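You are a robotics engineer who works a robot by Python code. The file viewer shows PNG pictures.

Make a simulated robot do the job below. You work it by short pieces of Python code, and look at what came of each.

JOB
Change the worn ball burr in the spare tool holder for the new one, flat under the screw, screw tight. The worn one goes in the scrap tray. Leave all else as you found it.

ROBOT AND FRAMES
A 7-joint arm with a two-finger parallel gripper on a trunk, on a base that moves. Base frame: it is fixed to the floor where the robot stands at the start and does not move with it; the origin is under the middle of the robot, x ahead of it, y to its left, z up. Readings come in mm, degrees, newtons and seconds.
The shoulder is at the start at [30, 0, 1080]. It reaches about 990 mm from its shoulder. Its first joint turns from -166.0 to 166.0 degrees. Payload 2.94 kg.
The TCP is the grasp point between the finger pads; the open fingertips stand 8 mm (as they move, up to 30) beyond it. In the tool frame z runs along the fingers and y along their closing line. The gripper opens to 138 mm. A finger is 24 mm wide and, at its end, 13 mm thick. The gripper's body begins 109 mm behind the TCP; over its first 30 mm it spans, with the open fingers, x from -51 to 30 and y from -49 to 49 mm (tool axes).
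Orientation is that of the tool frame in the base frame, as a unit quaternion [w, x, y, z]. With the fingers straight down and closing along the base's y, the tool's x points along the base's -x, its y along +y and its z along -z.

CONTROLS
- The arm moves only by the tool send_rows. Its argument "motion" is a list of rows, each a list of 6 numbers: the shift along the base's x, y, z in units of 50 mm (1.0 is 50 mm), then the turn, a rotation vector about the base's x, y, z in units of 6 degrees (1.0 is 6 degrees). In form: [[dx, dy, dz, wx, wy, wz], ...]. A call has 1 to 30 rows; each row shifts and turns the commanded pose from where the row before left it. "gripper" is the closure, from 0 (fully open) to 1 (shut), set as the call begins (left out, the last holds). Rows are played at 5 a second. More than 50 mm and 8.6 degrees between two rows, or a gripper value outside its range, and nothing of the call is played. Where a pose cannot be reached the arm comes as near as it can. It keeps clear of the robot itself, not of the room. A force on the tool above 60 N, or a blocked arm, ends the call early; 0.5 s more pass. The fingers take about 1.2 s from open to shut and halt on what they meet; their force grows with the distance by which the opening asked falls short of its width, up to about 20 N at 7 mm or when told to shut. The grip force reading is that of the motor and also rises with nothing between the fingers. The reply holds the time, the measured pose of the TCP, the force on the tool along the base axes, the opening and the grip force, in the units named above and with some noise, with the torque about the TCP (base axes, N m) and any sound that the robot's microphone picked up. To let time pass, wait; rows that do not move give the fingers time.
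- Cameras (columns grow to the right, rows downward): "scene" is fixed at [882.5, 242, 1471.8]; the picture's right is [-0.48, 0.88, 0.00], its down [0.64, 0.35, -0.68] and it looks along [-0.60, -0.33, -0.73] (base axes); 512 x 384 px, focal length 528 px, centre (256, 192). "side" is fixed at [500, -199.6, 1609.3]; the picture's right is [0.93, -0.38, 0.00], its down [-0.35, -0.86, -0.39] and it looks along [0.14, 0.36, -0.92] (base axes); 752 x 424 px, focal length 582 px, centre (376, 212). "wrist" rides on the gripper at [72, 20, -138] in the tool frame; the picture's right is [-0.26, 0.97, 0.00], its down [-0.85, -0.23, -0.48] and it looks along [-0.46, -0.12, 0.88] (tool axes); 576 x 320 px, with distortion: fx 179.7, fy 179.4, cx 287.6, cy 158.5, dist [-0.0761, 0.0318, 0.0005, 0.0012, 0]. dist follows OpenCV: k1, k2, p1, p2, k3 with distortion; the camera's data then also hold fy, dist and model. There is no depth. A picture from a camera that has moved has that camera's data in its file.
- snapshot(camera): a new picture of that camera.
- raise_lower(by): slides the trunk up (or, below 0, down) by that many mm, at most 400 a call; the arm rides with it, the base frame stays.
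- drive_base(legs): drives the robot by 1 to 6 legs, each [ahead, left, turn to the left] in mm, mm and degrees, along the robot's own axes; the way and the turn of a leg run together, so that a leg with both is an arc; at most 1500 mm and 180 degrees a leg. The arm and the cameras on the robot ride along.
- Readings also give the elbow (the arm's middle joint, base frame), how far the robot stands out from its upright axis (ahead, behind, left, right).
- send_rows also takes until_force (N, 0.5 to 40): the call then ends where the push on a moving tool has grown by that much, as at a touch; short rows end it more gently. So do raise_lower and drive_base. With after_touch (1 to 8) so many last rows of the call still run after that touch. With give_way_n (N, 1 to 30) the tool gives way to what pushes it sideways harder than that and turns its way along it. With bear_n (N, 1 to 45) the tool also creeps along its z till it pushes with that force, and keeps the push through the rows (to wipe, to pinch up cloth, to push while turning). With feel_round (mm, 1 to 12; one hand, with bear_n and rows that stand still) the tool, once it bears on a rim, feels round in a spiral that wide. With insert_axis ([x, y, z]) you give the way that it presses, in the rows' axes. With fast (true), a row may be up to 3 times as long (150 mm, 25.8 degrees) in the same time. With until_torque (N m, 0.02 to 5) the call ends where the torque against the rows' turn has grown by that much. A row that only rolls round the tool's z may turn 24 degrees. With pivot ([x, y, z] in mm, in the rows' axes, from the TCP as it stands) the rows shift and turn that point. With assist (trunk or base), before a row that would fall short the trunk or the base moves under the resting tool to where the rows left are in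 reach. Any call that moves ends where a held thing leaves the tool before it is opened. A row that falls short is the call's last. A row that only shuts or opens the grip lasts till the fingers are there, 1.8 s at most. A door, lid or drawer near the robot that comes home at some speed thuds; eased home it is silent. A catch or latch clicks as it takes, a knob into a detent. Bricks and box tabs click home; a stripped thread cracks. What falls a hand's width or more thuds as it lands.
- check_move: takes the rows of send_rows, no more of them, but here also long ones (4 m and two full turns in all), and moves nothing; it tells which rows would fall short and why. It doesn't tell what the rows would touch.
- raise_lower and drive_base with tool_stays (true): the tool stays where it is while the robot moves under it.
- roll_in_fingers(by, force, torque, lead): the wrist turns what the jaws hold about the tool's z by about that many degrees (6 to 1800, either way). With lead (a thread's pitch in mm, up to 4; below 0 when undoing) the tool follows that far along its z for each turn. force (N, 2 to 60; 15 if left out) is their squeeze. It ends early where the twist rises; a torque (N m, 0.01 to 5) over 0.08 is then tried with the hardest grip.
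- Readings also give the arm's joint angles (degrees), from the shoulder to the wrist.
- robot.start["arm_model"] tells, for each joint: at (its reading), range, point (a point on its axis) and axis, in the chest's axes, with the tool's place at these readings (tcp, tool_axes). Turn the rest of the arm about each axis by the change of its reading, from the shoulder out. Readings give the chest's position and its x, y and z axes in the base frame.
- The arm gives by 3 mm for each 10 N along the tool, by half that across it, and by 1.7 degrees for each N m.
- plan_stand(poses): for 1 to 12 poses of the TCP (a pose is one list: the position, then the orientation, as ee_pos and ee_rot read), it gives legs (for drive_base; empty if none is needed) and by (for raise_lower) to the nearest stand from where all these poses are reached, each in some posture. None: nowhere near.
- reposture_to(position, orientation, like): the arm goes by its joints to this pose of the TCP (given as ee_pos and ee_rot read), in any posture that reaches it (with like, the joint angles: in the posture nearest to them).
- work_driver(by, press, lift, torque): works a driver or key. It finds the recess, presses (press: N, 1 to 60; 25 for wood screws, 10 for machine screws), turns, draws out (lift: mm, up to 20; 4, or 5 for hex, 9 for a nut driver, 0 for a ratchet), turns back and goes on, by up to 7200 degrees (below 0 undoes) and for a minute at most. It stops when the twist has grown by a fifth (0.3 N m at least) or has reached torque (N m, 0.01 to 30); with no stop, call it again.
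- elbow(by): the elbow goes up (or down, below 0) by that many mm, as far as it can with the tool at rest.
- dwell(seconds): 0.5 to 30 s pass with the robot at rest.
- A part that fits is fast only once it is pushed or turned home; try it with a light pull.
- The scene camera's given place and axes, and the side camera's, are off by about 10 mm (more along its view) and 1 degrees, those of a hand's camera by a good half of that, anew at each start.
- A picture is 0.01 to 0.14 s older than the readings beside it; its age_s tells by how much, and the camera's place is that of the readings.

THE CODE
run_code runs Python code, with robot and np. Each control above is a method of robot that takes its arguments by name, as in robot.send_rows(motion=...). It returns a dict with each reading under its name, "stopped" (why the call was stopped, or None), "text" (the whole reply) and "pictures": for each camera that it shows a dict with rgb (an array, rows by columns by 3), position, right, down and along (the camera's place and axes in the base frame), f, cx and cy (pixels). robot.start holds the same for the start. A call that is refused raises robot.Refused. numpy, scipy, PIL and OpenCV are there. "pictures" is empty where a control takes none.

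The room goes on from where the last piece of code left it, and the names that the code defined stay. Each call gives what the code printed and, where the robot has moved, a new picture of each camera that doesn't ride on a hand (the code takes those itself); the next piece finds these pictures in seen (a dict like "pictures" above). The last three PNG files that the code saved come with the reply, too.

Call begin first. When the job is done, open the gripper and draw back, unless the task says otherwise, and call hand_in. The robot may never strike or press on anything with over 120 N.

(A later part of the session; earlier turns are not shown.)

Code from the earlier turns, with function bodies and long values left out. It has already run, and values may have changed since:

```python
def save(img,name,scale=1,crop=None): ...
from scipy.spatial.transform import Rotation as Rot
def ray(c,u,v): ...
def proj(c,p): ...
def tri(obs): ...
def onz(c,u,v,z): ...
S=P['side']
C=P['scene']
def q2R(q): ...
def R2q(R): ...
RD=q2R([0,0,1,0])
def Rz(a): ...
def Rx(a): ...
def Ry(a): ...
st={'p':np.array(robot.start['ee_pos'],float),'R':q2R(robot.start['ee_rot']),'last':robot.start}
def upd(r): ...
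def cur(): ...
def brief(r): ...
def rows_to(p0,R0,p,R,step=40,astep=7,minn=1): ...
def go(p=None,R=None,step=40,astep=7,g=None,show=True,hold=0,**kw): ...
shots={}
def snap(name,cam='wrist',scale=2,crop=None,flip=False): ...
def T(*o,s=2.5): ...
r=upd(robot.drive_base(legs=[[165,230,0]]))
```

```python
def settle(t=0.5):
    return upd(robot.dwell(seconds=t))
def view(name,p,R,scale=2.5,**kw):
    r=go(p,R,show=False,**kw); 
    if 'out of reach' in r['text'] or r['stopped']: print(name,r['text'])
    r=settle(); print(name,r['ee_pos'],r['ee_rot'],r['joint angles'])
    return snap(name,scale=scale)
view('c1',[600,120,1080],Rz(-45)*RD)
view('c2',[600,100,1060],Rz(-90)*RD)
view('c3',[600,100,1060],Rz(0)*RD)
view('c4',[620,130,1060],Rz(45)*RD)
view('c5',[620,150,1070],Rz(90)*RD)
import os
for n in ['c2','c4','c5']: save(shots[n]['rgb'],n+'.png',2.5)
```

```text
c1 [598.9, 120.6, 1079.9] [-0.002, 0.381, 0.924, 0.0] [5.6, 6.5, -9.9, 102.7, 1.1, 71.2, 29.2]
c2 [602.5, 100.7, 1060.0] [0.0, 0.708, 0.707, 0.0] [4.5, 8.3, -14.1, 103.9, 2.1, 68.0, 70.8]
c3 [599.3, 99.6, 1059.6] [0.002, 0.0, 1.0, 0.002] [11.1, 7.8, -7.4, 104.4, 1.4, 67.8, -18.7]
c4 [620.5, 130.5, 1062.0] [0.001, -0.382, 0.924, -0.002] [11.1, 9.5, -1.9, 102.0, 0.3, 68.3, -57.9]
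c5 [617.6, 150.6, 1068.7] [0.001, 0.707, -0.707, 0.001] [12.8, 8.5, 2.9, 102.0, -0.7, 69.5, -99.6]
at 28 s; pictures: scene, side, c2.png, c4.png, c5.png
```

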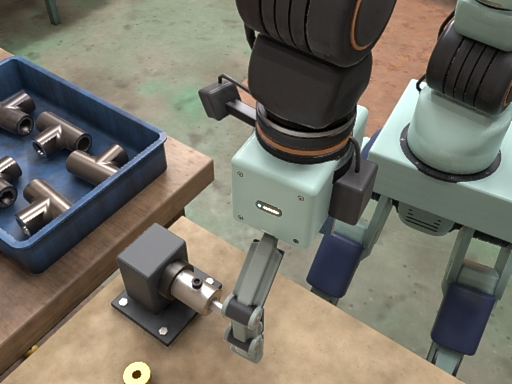

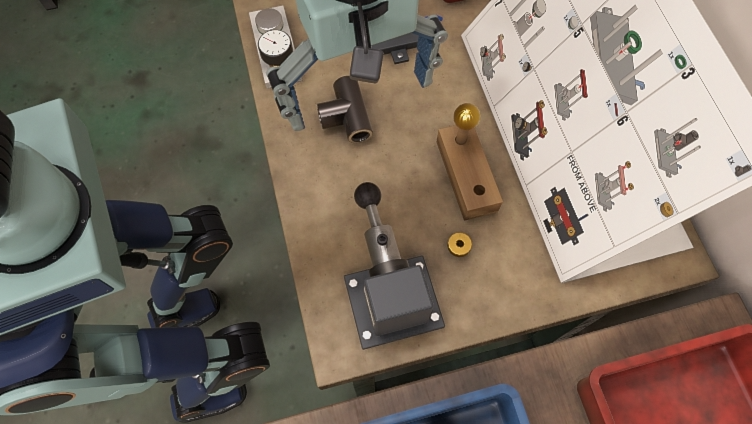

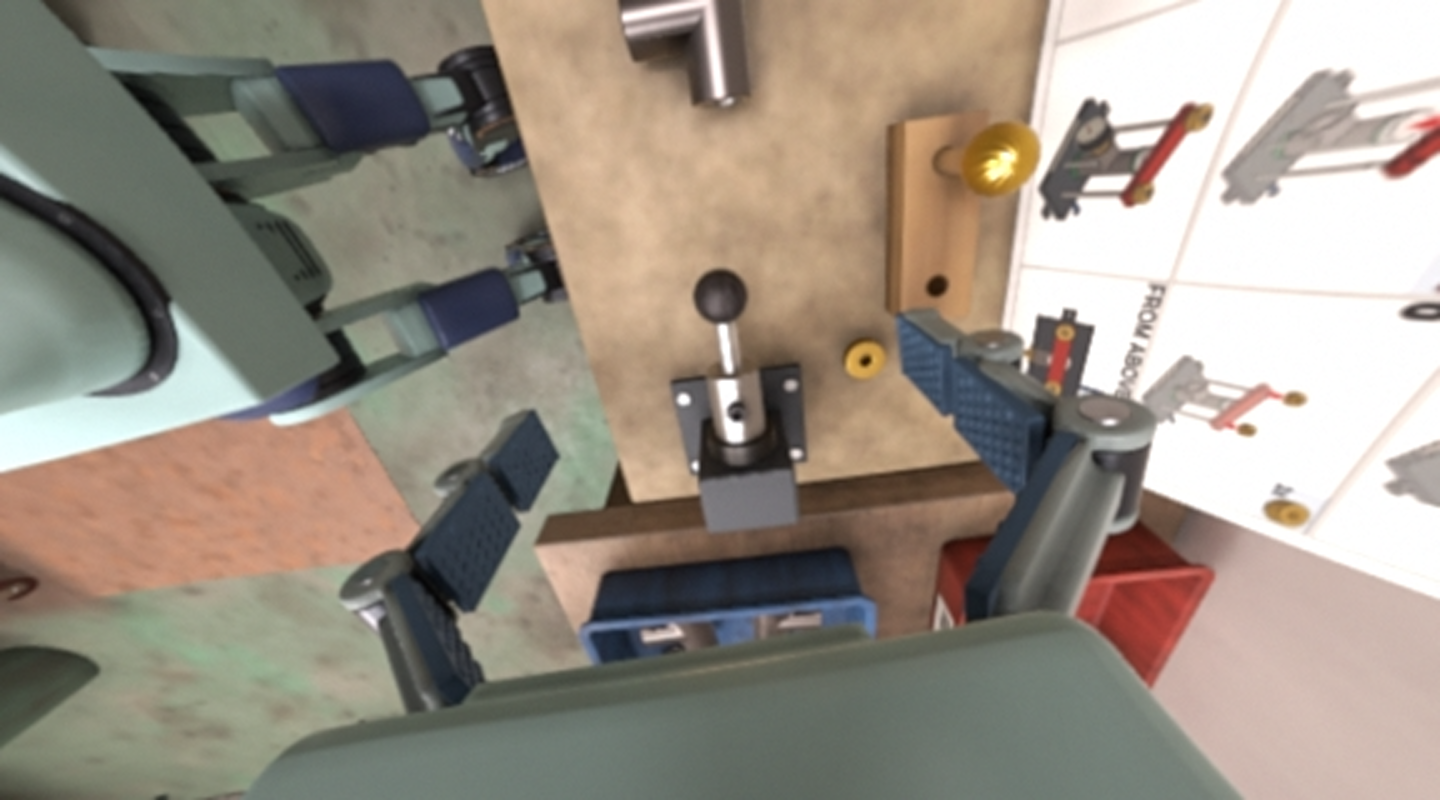

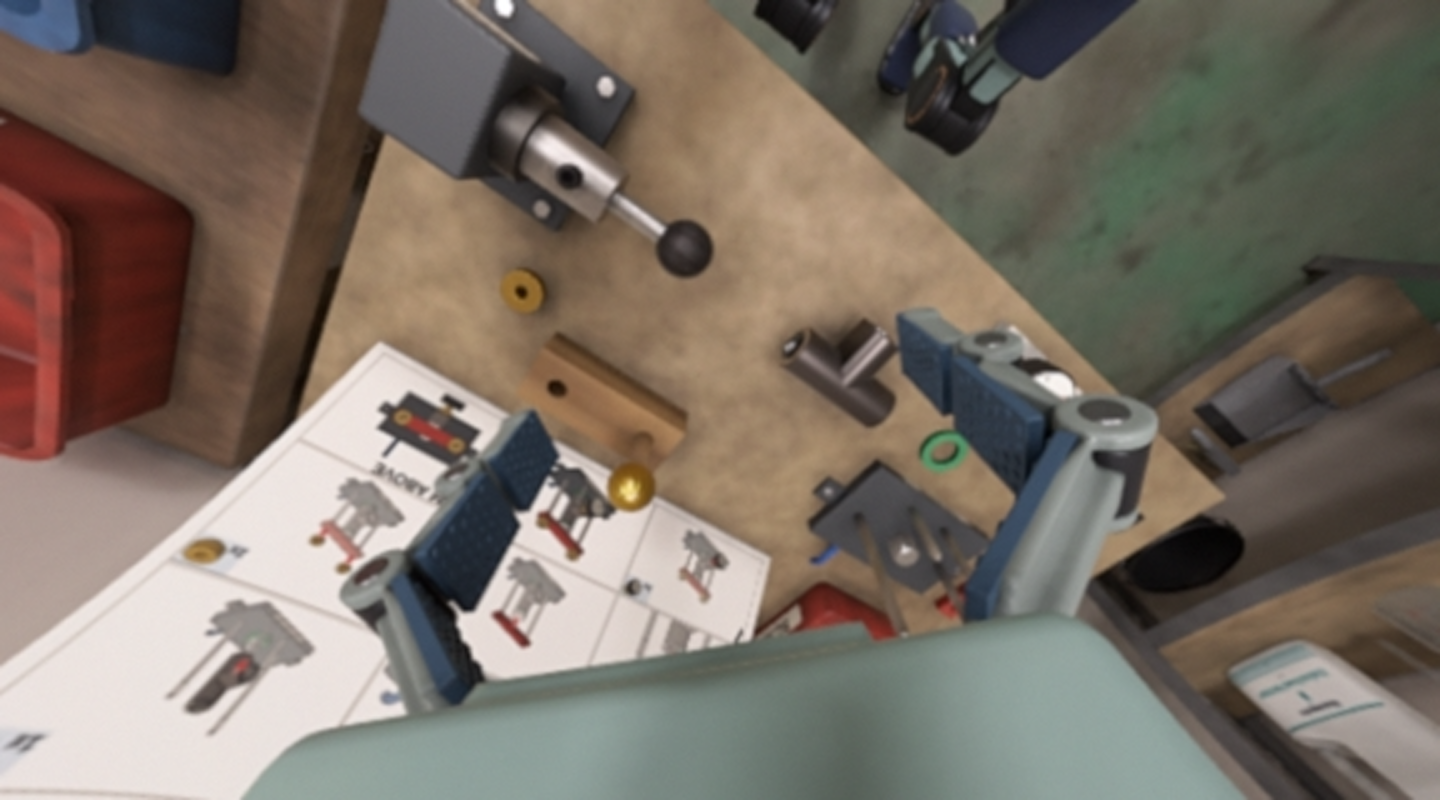

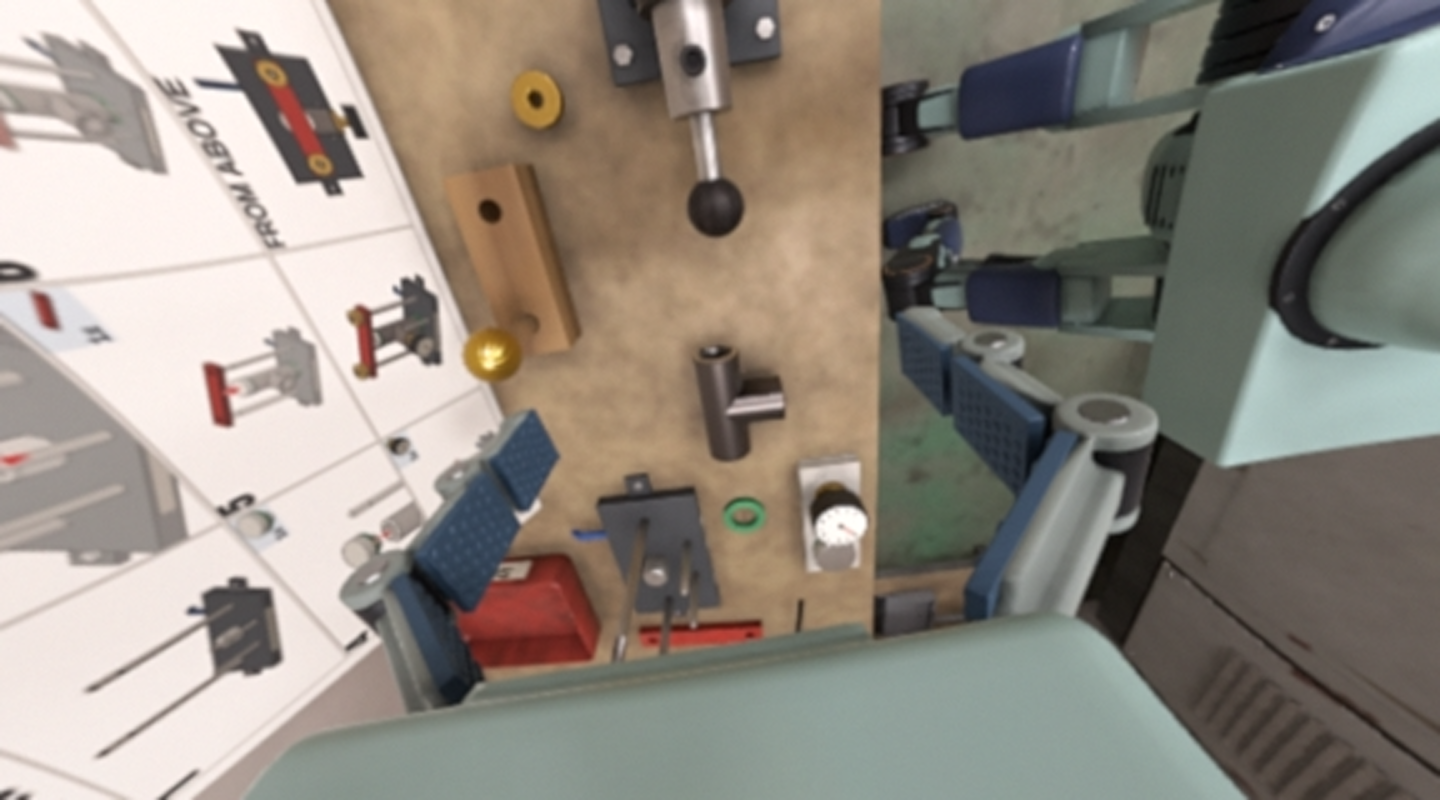

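```python
view('c6',[720,290,1100],Rz(35)*Ry(-15)*RD)
view('c7',[560,60,1060],Rz(0)*Ry(-10)*RD)
view('c8',[545,0,1000],Rz(-7)*Ry(-35)*RD)
for n in ['c6','c7','c8']: save(shots[n]['rgb'],n+'.png',2.5)
```

```text
c6 [722.0, 288.8, 1099.8] [0.123, -0.3, 0.945, 0.042] [0.2, 14.0, 3.5, 91.1, 8.2, 62.5, -35.0]
c7 [557.6, 58.5, 1060.3] [0.088, 0.0, 0.996, -0.004] [15.6, -2.3, -12.0, 116.7, 4.7, 56.4, -29.9]
c8 [546.3, 2.2, 1001.0] [0.301, 0.06, 0.952, -0.017] [16.2, -5.3, -29.4, 138.5, 47.9, 25.6, -79.1]
at 35 s; pictures: scene, side, c6.png, c7.png, c8.png
```

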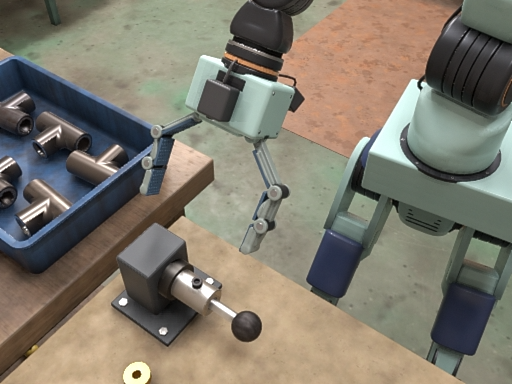

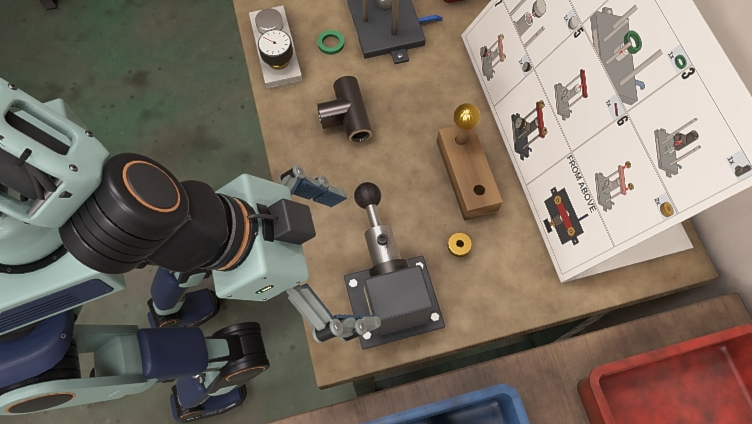

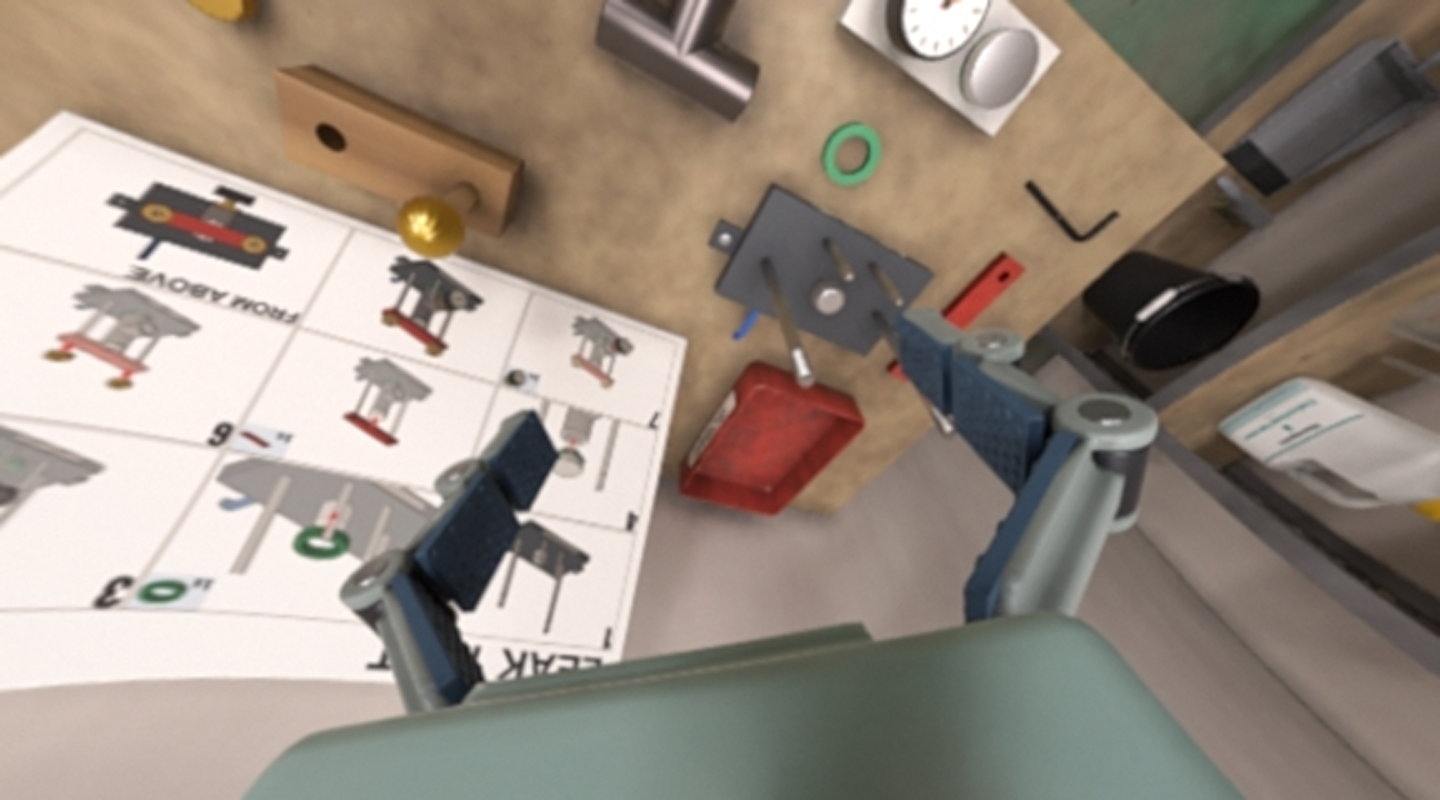

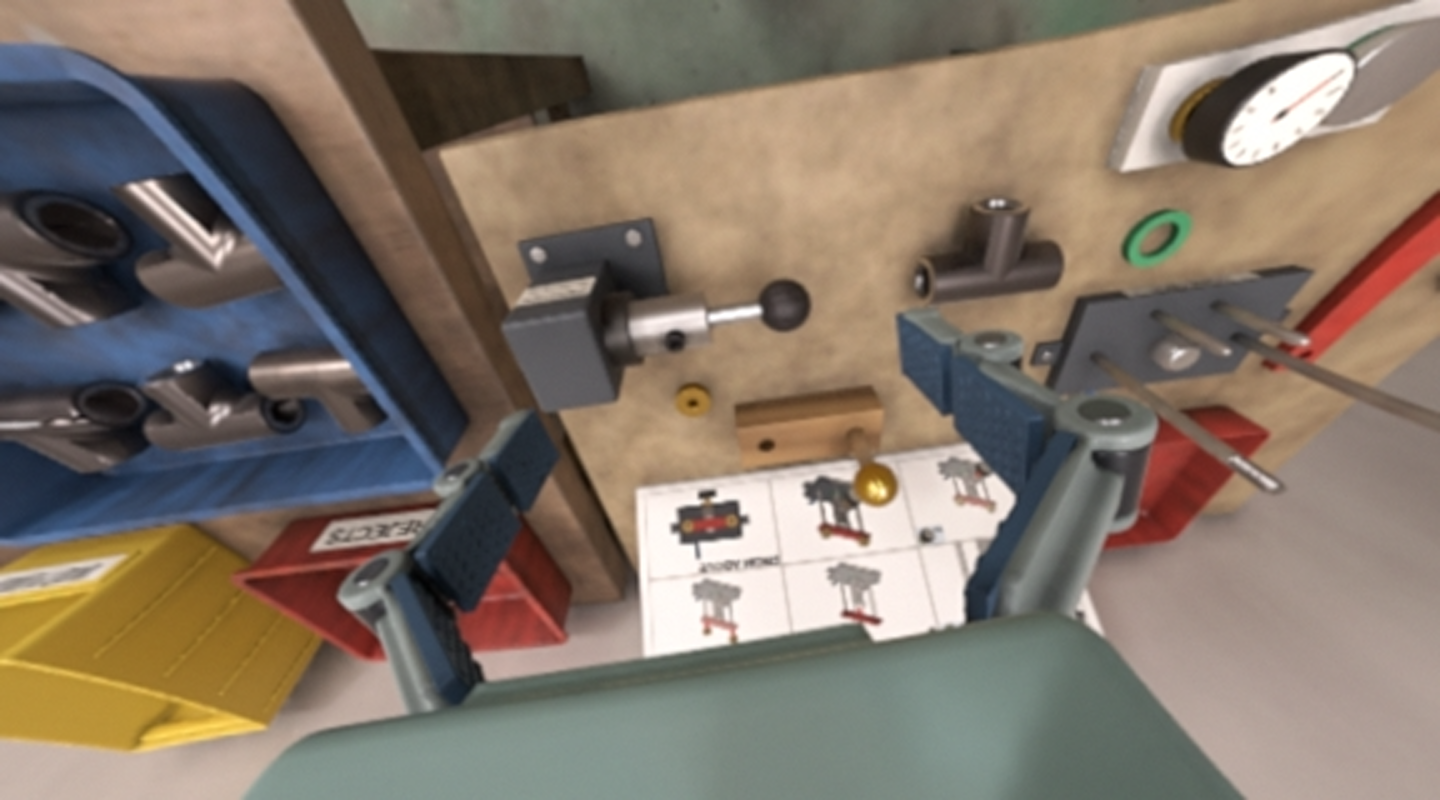

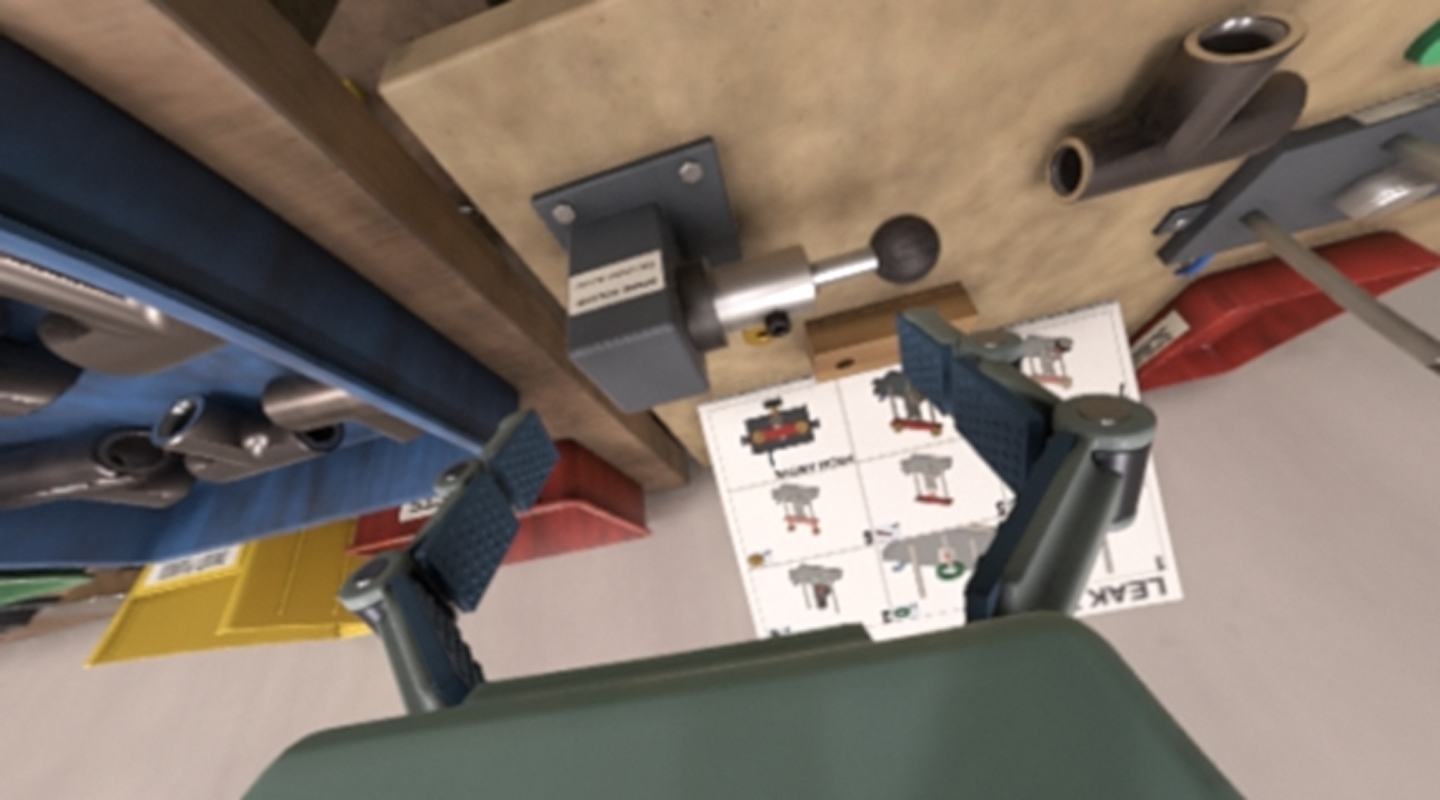

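```python
view('c9',[600,110,1010],Rz(-97)*RD)
view('c10',[600,60,1030],Rz(83)*RD) if False else None
view('c10',[600,60,1050],Rz(-7)*Ry(10)*RD)
view('c11',[590,60,1040],Rz(83)*Ry(10)*RD)
for n in ['c9','c10','c11']: save(shots[n]['rgb'],n+'.png',2.5)
```

```text
c9 [601.1, 109.0, 1008.4] [0.001, 0.748, 0.663, 0.002] [18.6, 10.5, 2.6, 109.9, -0.4, 59.4, 81.0]
c10 [599.4, 59.8, 1048.5] [-0.088, 0.06, 0.994, 0.003] [29.1, 17.8, 10.2, 93.9, -5.6, 78.5, -10.5]
c11 [590.8, 61.7, 1041.4] [-0.065, -0.66, 0.746, -0.058] [34.5, 8.8, 19.8, 107.8, -14.5, 63.4, -91.3]
at 45 s; pictures: scene, side, c9.png, c10.png, c11.png
```

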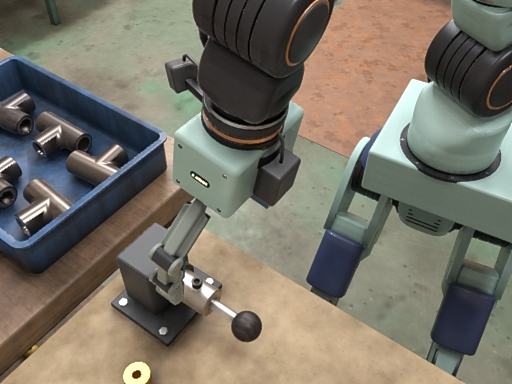

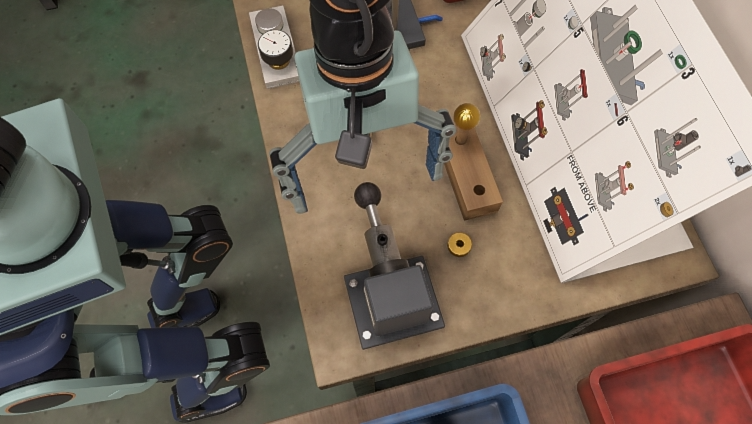

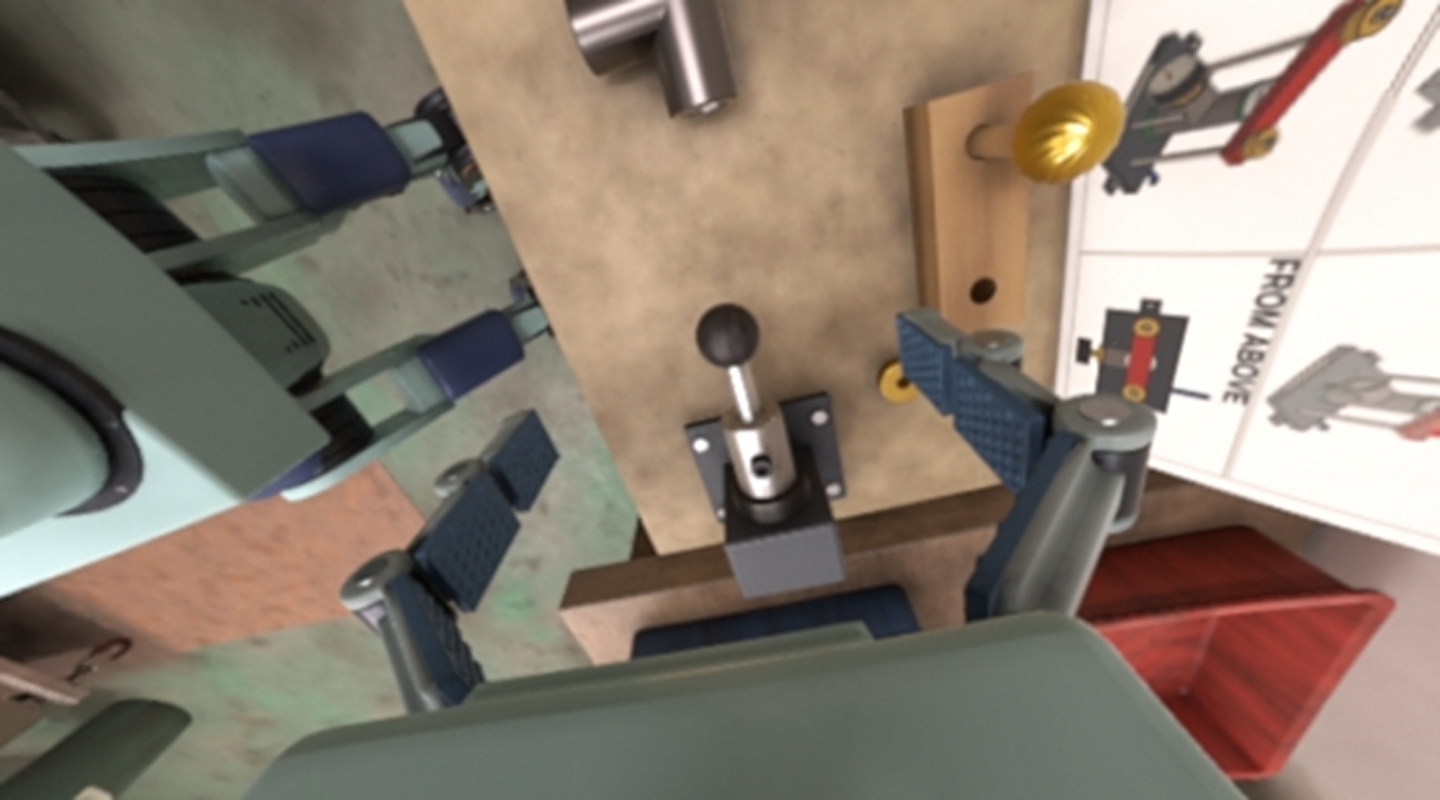

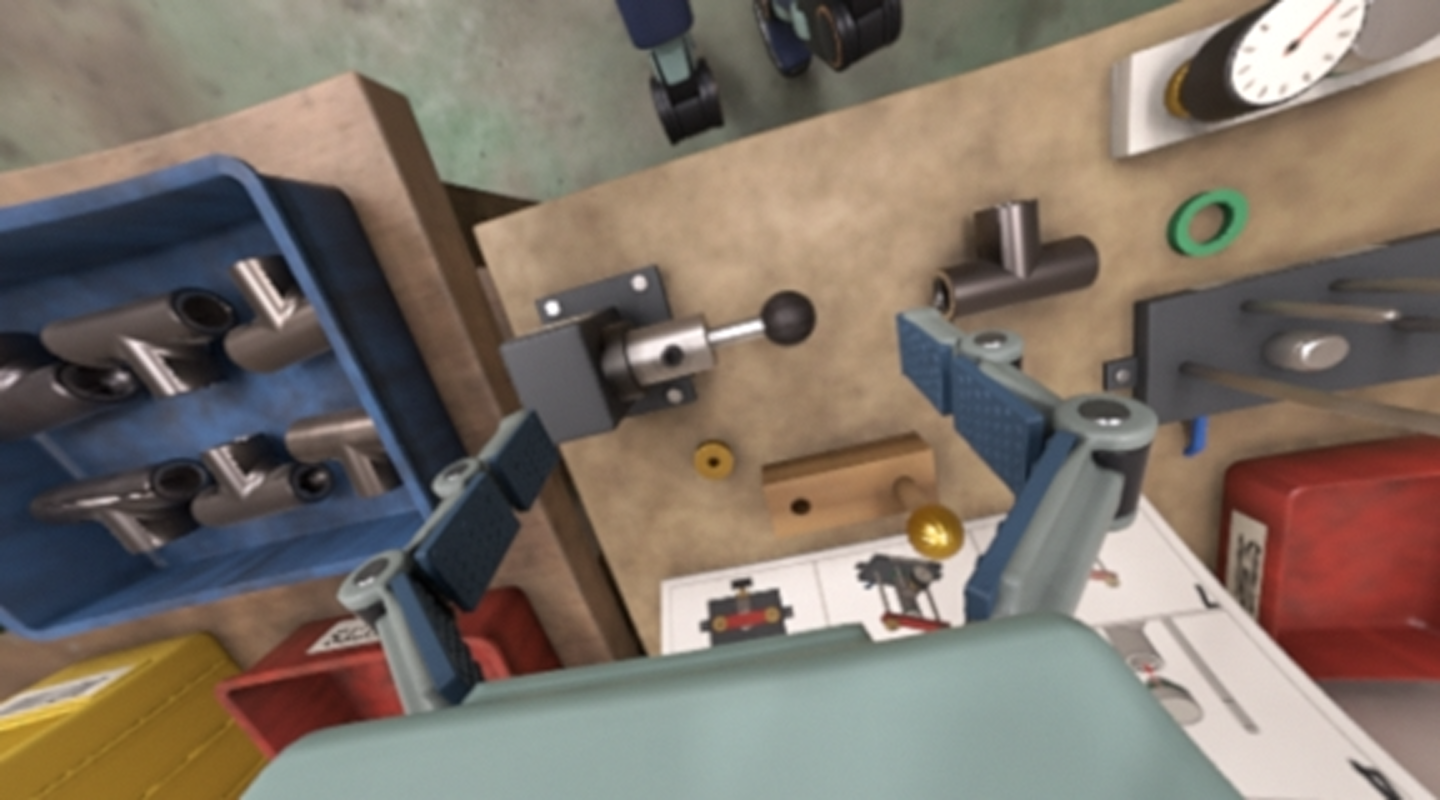

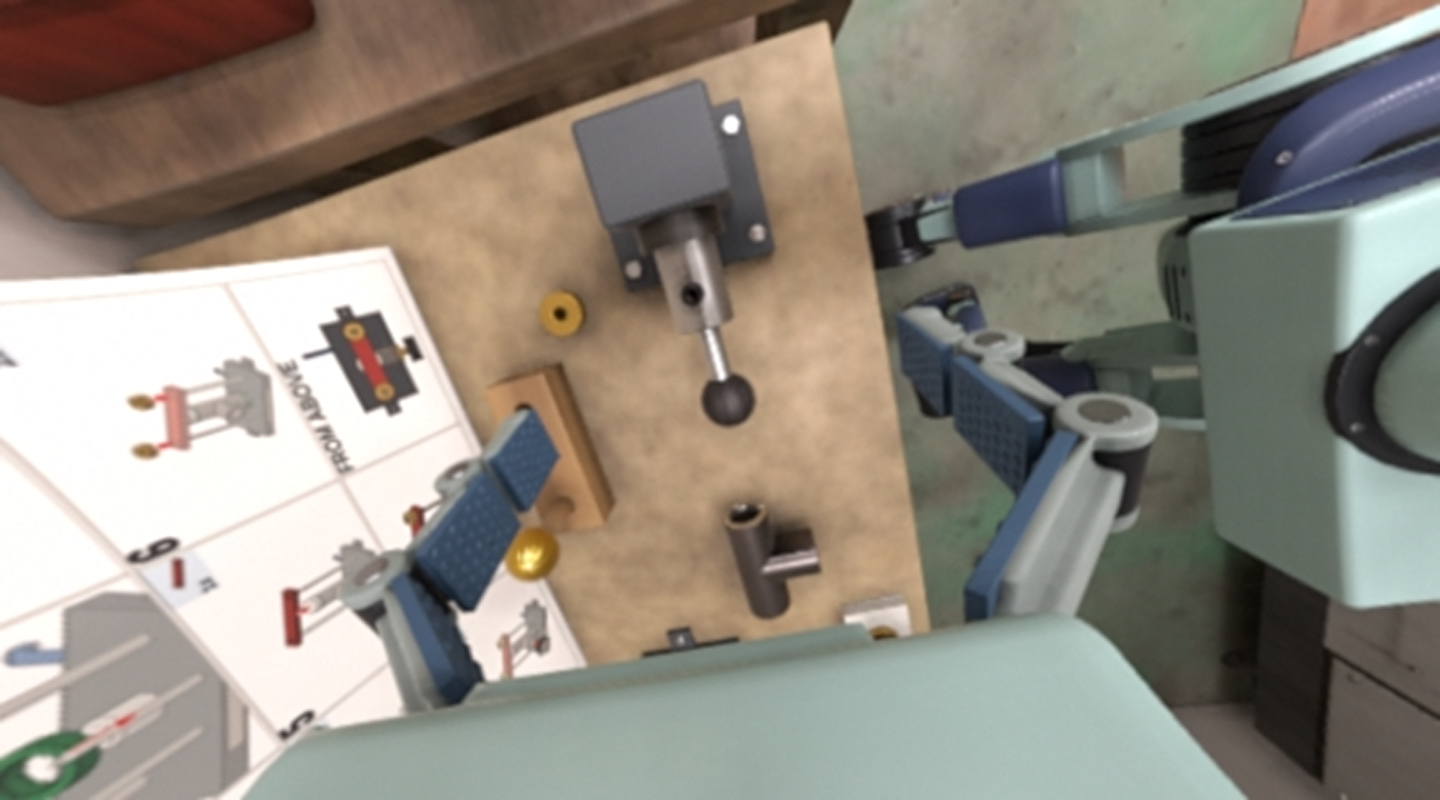

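```python
from scipy.optimize import least_squares
shots['side0']=dict(S); shots['scene0']=dict(C)
pts={
'ball':dict(c2=(720,295),c4=(685,248),c5=(716,207),c7=(785,305),c8=(905,248),c9=(728,335),c10=(788,317),c11=(728,399),b1=(479,381),side0=(735,391),scene0=(617,815)),
'nut':dict(c2=(865,360),c4=(521,292),c5=(535,99),c7=(693,403),c10=(713,462),c11=(560,314),side0=(920,487),scene0=(342,936)),
'bhole':dict(c2=(937,286),c4=(556,388),c5=(490,210),c6=(331,137),c7=(767,445),c8=(845,363),c9=(983,291),c10=(800,507),side0=(958,379)),
'boltA':dict(c2=(684,400),c4=(606,87),c5=(765,27),c7=(633,238),c8=(690,172),c9=(701,445),c10=(640,283),c11=(757,233),b1=(394,331),side0=(706,566),scene0=(525,703)),
'boltB':dict(c4=(504,7),c7=(537,254),c8=(564,214),c10=(552,307),c11=(731,124),b1=(332,342),side0=(733,670)),
'boltC':dict(c2=(791,385),c4=(541,209),c5=(623,55),c9=(819,417),c10=(675,396),c11=(633,270),scene0=(408,828)),
'boltD':dict(c2=(796,454),c9=(833,490),side0=(870,634),scene0=(308,755)),
'corner':dict(c2=(632,502),c7=(440,152),c8=(380,90),c9=(659,555),c10=(475,227),c11=(827,22),b1=(257,272),side0=(637,775),scene0=(457,541)),
'ring':dict(c4=(943,452),c5=(745,515),c6=(851,154),c7=(1158,238),c10=(1209,223),b1=(804,330),side0=(662,84)),
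'gold':dict(c2=(1000,159),c4=(631,486),c5=(492,354),c6=(432,226),c7=(875,484),c9=(1067,132),c10=(935,531),c11=(532,553),b1=(580,527),side0=(933,233)),
'bd1':dict(c4=(381,342),c6=(66,111),c7=(637,490),c8=(697,407),c10=(662,581),c11=(388,248),side0=(1122,564)),
'bd2':dict(c4=(771,557),c6=(686,339),c8=(1117,302),b1=(778,498),side0=(923,70)),
'fbolt':dict(c4=(828,490),c5=(638,484),c6=(724,239),c7=(1047,353),c10=(1121,376),c11=(680,637),b1=(757,424),side0=(800,112)),
'bench2':dict(c2=(536,545),c9=(561,610),c10=(355,72),scene0=(533,400)),
'cornerL':dict(c4=(1224,496),c6=(1226,161),b1=(1144,125)),
}
def sc_of(n): return 2 if n=='side0' else 2.5
obs=[(k,n,(u+.5)/sc_of(n)-.5,(v+.5)/sc_of(n)-.5) for k,d in pts.items() for n,(u,v) in d.items()]
def corr(c,x):
    # x: 3 shift in camera axes, 3 rotvec (deg) in camera axes
    M=np.c_[c['right'],c['down'],c['along']]
    U,_,Vt=np.linalg.svd(M);M=U@Vt
    M2=M@Rot.from_rotvec(x[3:6],degrees=True).as_matrix()
    d=dict(c);d['position']=np.array(c['position'])+M@x[:3];d['right'],d['down'],d['along']=M2.T
    return d
def kind(c): return 0 if 'dist' in c else (1 if c['cx']>300 else 2)
def BA(obs,prior=True,x0=None):
    names=sorted(set(o[0] for o in obs)); idx={k:i for i,k in enumerate(names)}
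    X0=np.array([tri([(shots[n],u,v) for kk,n,u,v in obs if kk==k])[0] for k in names])
    by={}
    for k,n,u,v in obs: by.setdefault(n,[]).append((idx[k],u,v))
    by={n:np.array(v) for n,v in by.items()}
    def f(x):
        X=x[18:].reshape(-1,3);res=[]
        for n,a in by.items():
            c=shots[n];k=kind(c);c=corr(c,x[6*k:6*k+6])
            res.append((proj(c,X[a[:,0].astype(int)])-a[:,1:]).ravel())
        res.append(x[:18]/np.r_[[5]*3,[.6]*3,[12]*3,[1]*3,[12]*3,[1]*3]*0.3)
        return np.concatenate(res)
    s=least_squares(f,np.r_[np.zeros(18),X0.ravel()],loss='soft_l1',f_scale=0.4)
    r=f(s.x)[:-18]
    print('rms',np.sqrt((r**2).mean()),'n',len(r)//2)
    i=0
    for n,a in by.items():
        e=r[i:i+2*len(a)].reshape(-1,2);i+=2*len(a)
        print(n,e.mean(0),np.sqrt((e**2).mean()).round(2),[ (names[int(j)],ee.round(1).tolist()) for j,ee in zip(a[:,0],e) if np.abs(ee).max()>0.9])
    cov=np.linalg.inv(s.jac.T@s.jac)*(r**2).mean()
    print('sd',np.sqrt(np.diag(cov))[:6])
    return s.x[:18].reshape(3,6),dict(zip(names,s.x[18:].reshape(-1,3)))
cal,PX=BA(obs)
print(cal)
for k,v in PX.items(): print(k,v)
```

```text
rms 0.4144761623471962 n 110
c2 [-0.21  0.11] 0.34 []
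c4 [ 0.5 -0. ] 0.49 [('bhole', [0.9, -0.1]), ('boltC', [1.0, 0.1])]
c5 [-0.32  0.21] 0.33 []
c7 [-0.12  0.03] 0.38 []
c8 [ 0.98 -0.12] 0.8 [('ball', [0.9, -0.0]), ('bhole', [1.1, 0.1]), ('boltA', [1.5, -0.2]), ('bd1', [1.5, -0.0]), ('bd2', [1.4, -0.1])]
c9 [0.35 0.2 ] 0.44 [('bhole', [1.0, 0.1])]
c10 [-0.23 -0.15] 0.31 []
c11 [-0.36 -0.19] 0.37 []
b1 [0.46 0.1 ] 0.43 [('gold', [1.1, 0.1])]
side0 [ 0.   -0.07] 0.37 [('corner', [-0.1, -1.5])]
scene0 [-0.01 -0.02] 0.2 []
c6 [-0.04 -0.23] 0.34 [('fbolt', [0.1, -1.0])]
sd [0.51 0.61 0.54 0.08 0.08 0.06]
[[ 4.26  0.28 -5.73  0.24 -0.53  0.73]
 [-3.13 -3.46  1.3   0.09 -0.13  0.49]
 [13.84  1.24 10.17  0.81  0.46 -0.18]]
ball [603.69  99.71 918.8 ]
bd1 [800.92 -90.68 865.91]
bd2 [854.31 322.97 866.78]
bench2 [ 348.44 -105.27  878.74]
bhole [749.97  59.8  895.63]
boltA [546.63  10.9  872.52]
boltB [537.4  -58.55 872.55]
boltC [636.    -0.65 871.16]
boltD [626.7  -70.41 871.08]
corner [459.26 -91.64 860.04]
cornerL [562.06 694.59 858.26]
fbolt [748.61 323.84 866.59]
gold [760.59 139.64 955.86]
nut [698.07   6.21 875.9 ]
ring [658.86 391.47 866.3 ]
at 45 s; pictures: none, as the robot has not moved
```

```python
def cc(n):
    c=shots[n] if isinstance(n,str) else n
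    return corr(c,cal[kind(c)])
def TT(s=2.5,**o): return tri([(cc(n),(u+.5)/s-.5,(v+.5)/s-.5) for n,(u,v) in o.items()])
def OZ(n,u,v,z,s=2.5): return onz(cc(n),(u+.5)/s-.5,(v+.5)/s-.5,z)
print('key long end',OZ('b1',960,257,862),OZ('c6',1029,183,862))
print('key bend',OZ('b1',1058,254,862),OZ('c6',1082,240,862))
print('key short end',OZ('b1',1069,218,862),OZ('c6',1117,213,862))
print('screw',TT(c2=(737,412),c4=(569,177),c5=(693,60),c7=(675,343),c8=(779,325),c9=(762,467),c10=(672,356),c11=(692,293)))
print('dial',TT(b1=(779,252),c7=(1284,116),c10=(1295,46),c5=(840,525)))
print('rod1',TT(b1=(823,529),c6=(806,383),c7=(1275,488)),'rod2',TT(b1=(981,507),c6=(949,432)))
print('tray',TT(b1=(850,612),c6=(682,490),c8=(1143,388)),TT(b1=(957,603),c6=(772,513)),TT(b1=(969,495),c6=(863,422),c7=(1270,434)))
go([560,100,1090],RD)
go([570,560,1090],RD)
view('k1',[620,590,960],Rz(0)*RD)
```

```text
key long end [629.   542.23 862.  ] [628.55 544.99 862.  ]
key bend [650.03 631.27 862.  ] [649.68 632.25 862.  ]
key short end [619.81 638.92 862.  ] [620.94 641.92 862.  ]
screw (array([594.76,  27.73, 944.46]), [0.7, 0.58, 1.23, 1.24, 1.07, 0.49, 0.81, 1.25])
dial (array([570.49, 379.52, 919.19]), [1.27, 1.38, 0.85, 1.36])
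rod1 (array([ 753.47,  361.19, 1028.14]), [2.19, 2.67, 0.76]) rod2 (array([ 767.14,  477.86, 1027.01]), [1.78, 1.78])
tray (array([1011.49,  373.65,  917.07]), [3.83, 8.65, 11.72]) (array([1089.85,  517.3 ,  882.78]), [2.49, 2.49]) (array([876.67, 523.93, 905.41]), [1.13, 1.65, 1.28])
t 48.3 pos [558.3, 98.7, 1087.5] rot [0.001, 0.003, 1.0, 0.001] F [0.1, 0.2, -0.3] T [0.0, -0.01, 0.0] open 137.8 gf 0.0 stop None
t 51.1 pos [569.8, 559.9, 1090.5] rot [0.001, 0.001, 1.0, -0.001] F [0.1, -0.1, 0.3] T [0.07, -0.03, 0.01] open 137.8 gf 0.1 stop None
k1 [620.6, 589.8, 959.0] [0.001, -0.004, 1.0, -0.002] [-15.7, 39.4, 38.8, 82.9, -25.8, 66.8, 58.0]
at 53 s; pictures: scene, side, k1.png
```

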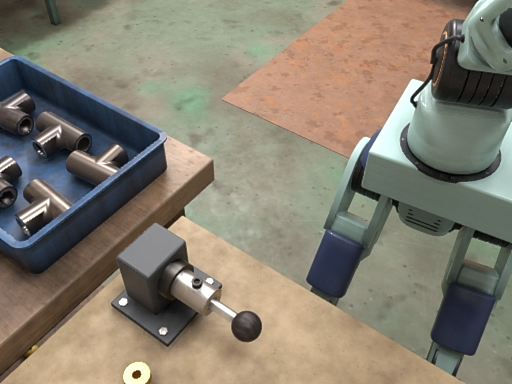

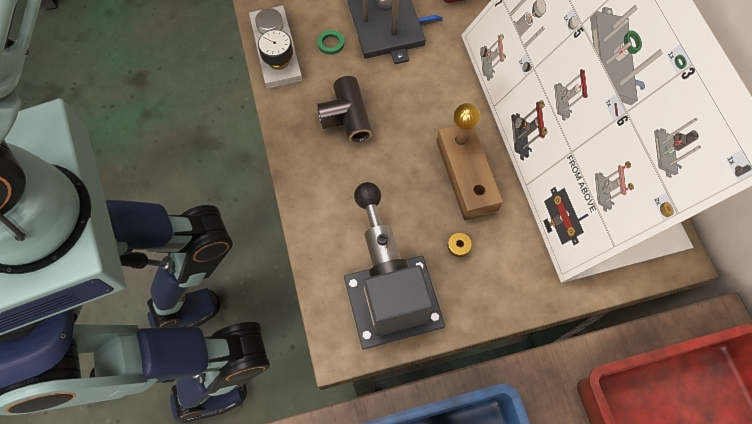

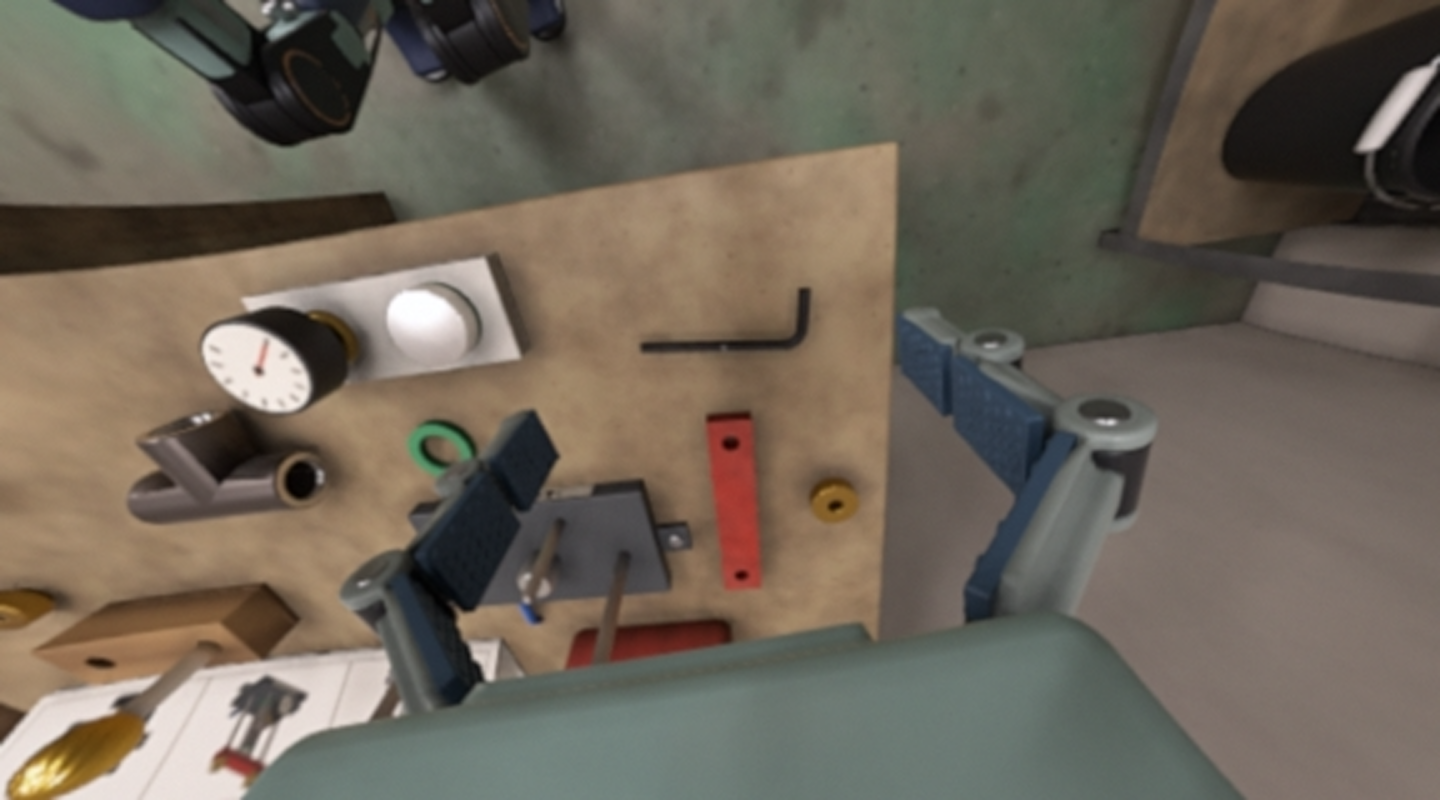

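```python
print(OZ('k1',641,347.5,862),OZ('k1',790,344.5,862),OZ('k1',801,335,862),OZ('k1',805,288,862))
for d in [[0,0,0],[0,0,0],[0.5,0,0],[0.5,0,0],[0.5,0,0],[-0.5,0,0],[-0.5,0,0],[-0.5,0,0],[0,0,1],[0,0,1],[0,0,-1],[0,0,-1],[0,1,0],[0,-1,0]]:
    r=upd(robot.send_rows(motion=[[d[0]/50,d[1]/50,d[2]/50,0,0,0],[0]*6,[0]*6]))
    print(d,r['time'],r['ee_pos'],r['ee_rot'])
save(shots['k1']['rgb'],'k1z.png',10,(245,105,335,150))
go([570,560,1090],RD)
go([590,120,1090],Rz(83)*RD)
```

```text
[627.08 543.37 862.  ] [648.46 626.31 862.  ] [644.45 633.51 862.  ] [618.43 640.79 862.  ]
[0, 0, 0] 53.4 [620.5, 589.8, 959.1] [0.001, -0.004, 1.0, -0.002]
[0, 0, 0] 54.1 [620.5, 589.8, 959.0] [0.001, -0.004, 1.0, -0.002]
[0.5, 0, 0] 54.9 [620.2, 590.8, 959.6] [0.001, -0.004, 1.0, -0.002]
[0.5, 0, 0] 55.6 [621.9, 590.0, 960.3] [0.001, -0.004, 1.0, -0.002]
[0.5, 0, 0] 56.3 [622.7, 589.2, 960.8] [0.001, -0.005, 1.0, -0.002]
[-0.5, 0, 0] 57.2 [621.0, 589.8, 960.3] [0.001, -0.004, 1.0, -0.002]
[-0.5, 0, 0] 57.9 [620.5, 589.3, 960.3] [0.001, -0.004, 1.0, -0.002]
[-0.5, 0, 0] 58.6 [620.6, 589.5, 958.5] [0.001, -0.004, 1.0, -0.001]
[0, 0, 1] 59.3 [619.7, 588.0, 961.2] [0.001, -0.005, 1.0, -0.002]
[0, 0, 1] 60.0 [620.3, 588.6, 961.9] [0.001, -0.005, 1.0, -0.002]
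[0, 0, -1] 60.7 [620.8, 589.0, 961.0] [0.001, -0.004, 1.0, -0.002]
[0, 0, -1] 61.4 [621.0, 588.5, 960.2] [0.001, -0.004, 1.0, -0.002]
[0, 1, 0] 62.1 [620.8, 589.7, 960.1] [0.001, -0.004, 1.0, -0.002]
[0, -1, 0] 62.8 [621.3, 588.3, 959.9] [0.001, -0.005, 1.0, -0.002]
t 64.2 pos [568.9, 560.3, 1090.7] rot [-0.003, 0.0, 1.0, 0.005] F [0.1, 0.1, 0.0] T [0.0, -0.02, 0.03] open 137.8 gf 0.1 stop None
t 67.1 pos [593.2, 120.2, 1090.3] rot [0.005, -0.664, 0.748, -0.001] F [-0.4, 0.1, -0.8] T [0.0, -0.04, 0.02] open 137.8 gf 0.1 stop None
at 67 s; pictures: scene, side, k1z.png
```

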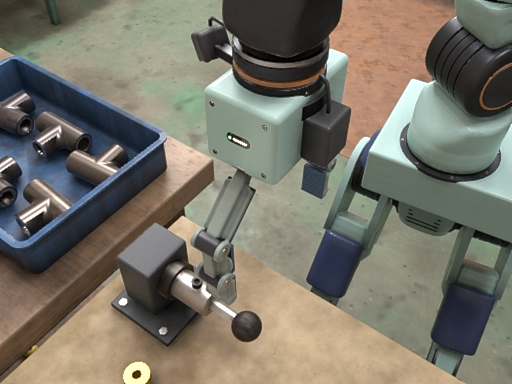

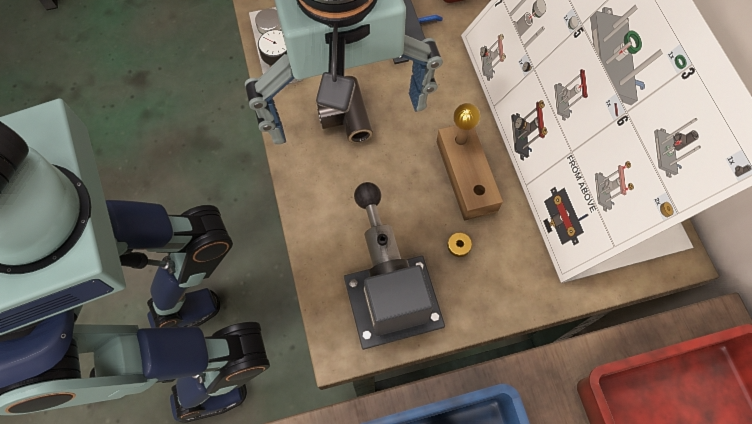

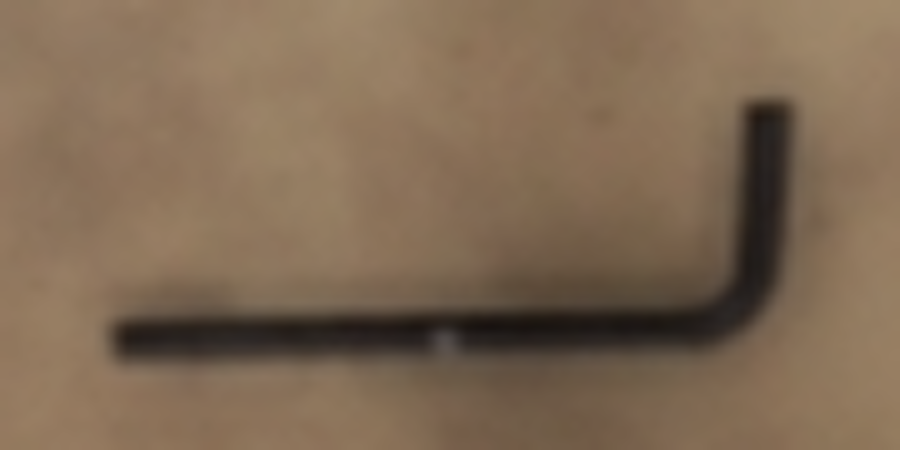

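```python
st['p'],st['R']=cur()
def sync():
    st['p'],st['R']=cur()
def go(p=None,R=None,step=40,astep=7,g=None,show=True,hold=0,minn=1,**kw):
    p0,R0=st['p'],st['R']
    if p is None:p=p0
    if R is None:R=R0
    p=np.array(p,float)
    rows=rows_to(p0,R0,p,R,step,astep,minn)+[[0]*6]*hold
    if g is not None: kw['gripper']=g
    bad=False
    for i in range(0,len(rows),30):
        r=upd(robot.send_rows(motion=rows[i:i+30],**kw))
        if r['stopped'] or 'out of reach' in r['text'] or 'short' in r['text']: bad=True;break
    if bad:
        sync(); print('!!',r['stopped'],[l for l in r['text'].split('\n') if 'reach' in l or 'short' in l or 'sound' in l])
    else: st['p'],st['R']=p,R
    if 'sound' in r['text']: print([l for l in r['text'].split('\n') if 'sound' in l])
    if show: brief(r)
    return r
def trim(p=None,R=None):
    # re-base the tracked command on a mean of the measured pose
    pass
view('s1',[623.5,96.8,940],Rz(83)*RD)
view('s2',[623.5,96.8,890],Rz(83)*RD,until_force=8)
c=cc('s2');uv=proj(c,[594.76,27.73,944.46]);print(uv)
u,v=uv.astype(int)
save(c['rgb'],'s2z.png',12,(u-40,v-30,u+40,v+30))
```

```text
s1 [625.9, 95.6, 939.4] [-0.003, -0.661, 0.75, 0.0] [41.6, 22.5, 30.1, 109.3, -14.5, 52.1, -86.9]
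s2 [622.6, 97.0, 889.8] [-0.003, -0.661, 0.75, 0.0] [39.7, 27.0, 27.8, 112.3, -17.9, 45.1, -84.2]
[275.66  72.13]
at 72 s; pictures: scene, side, s1.png, s2.png, s2z.png
```

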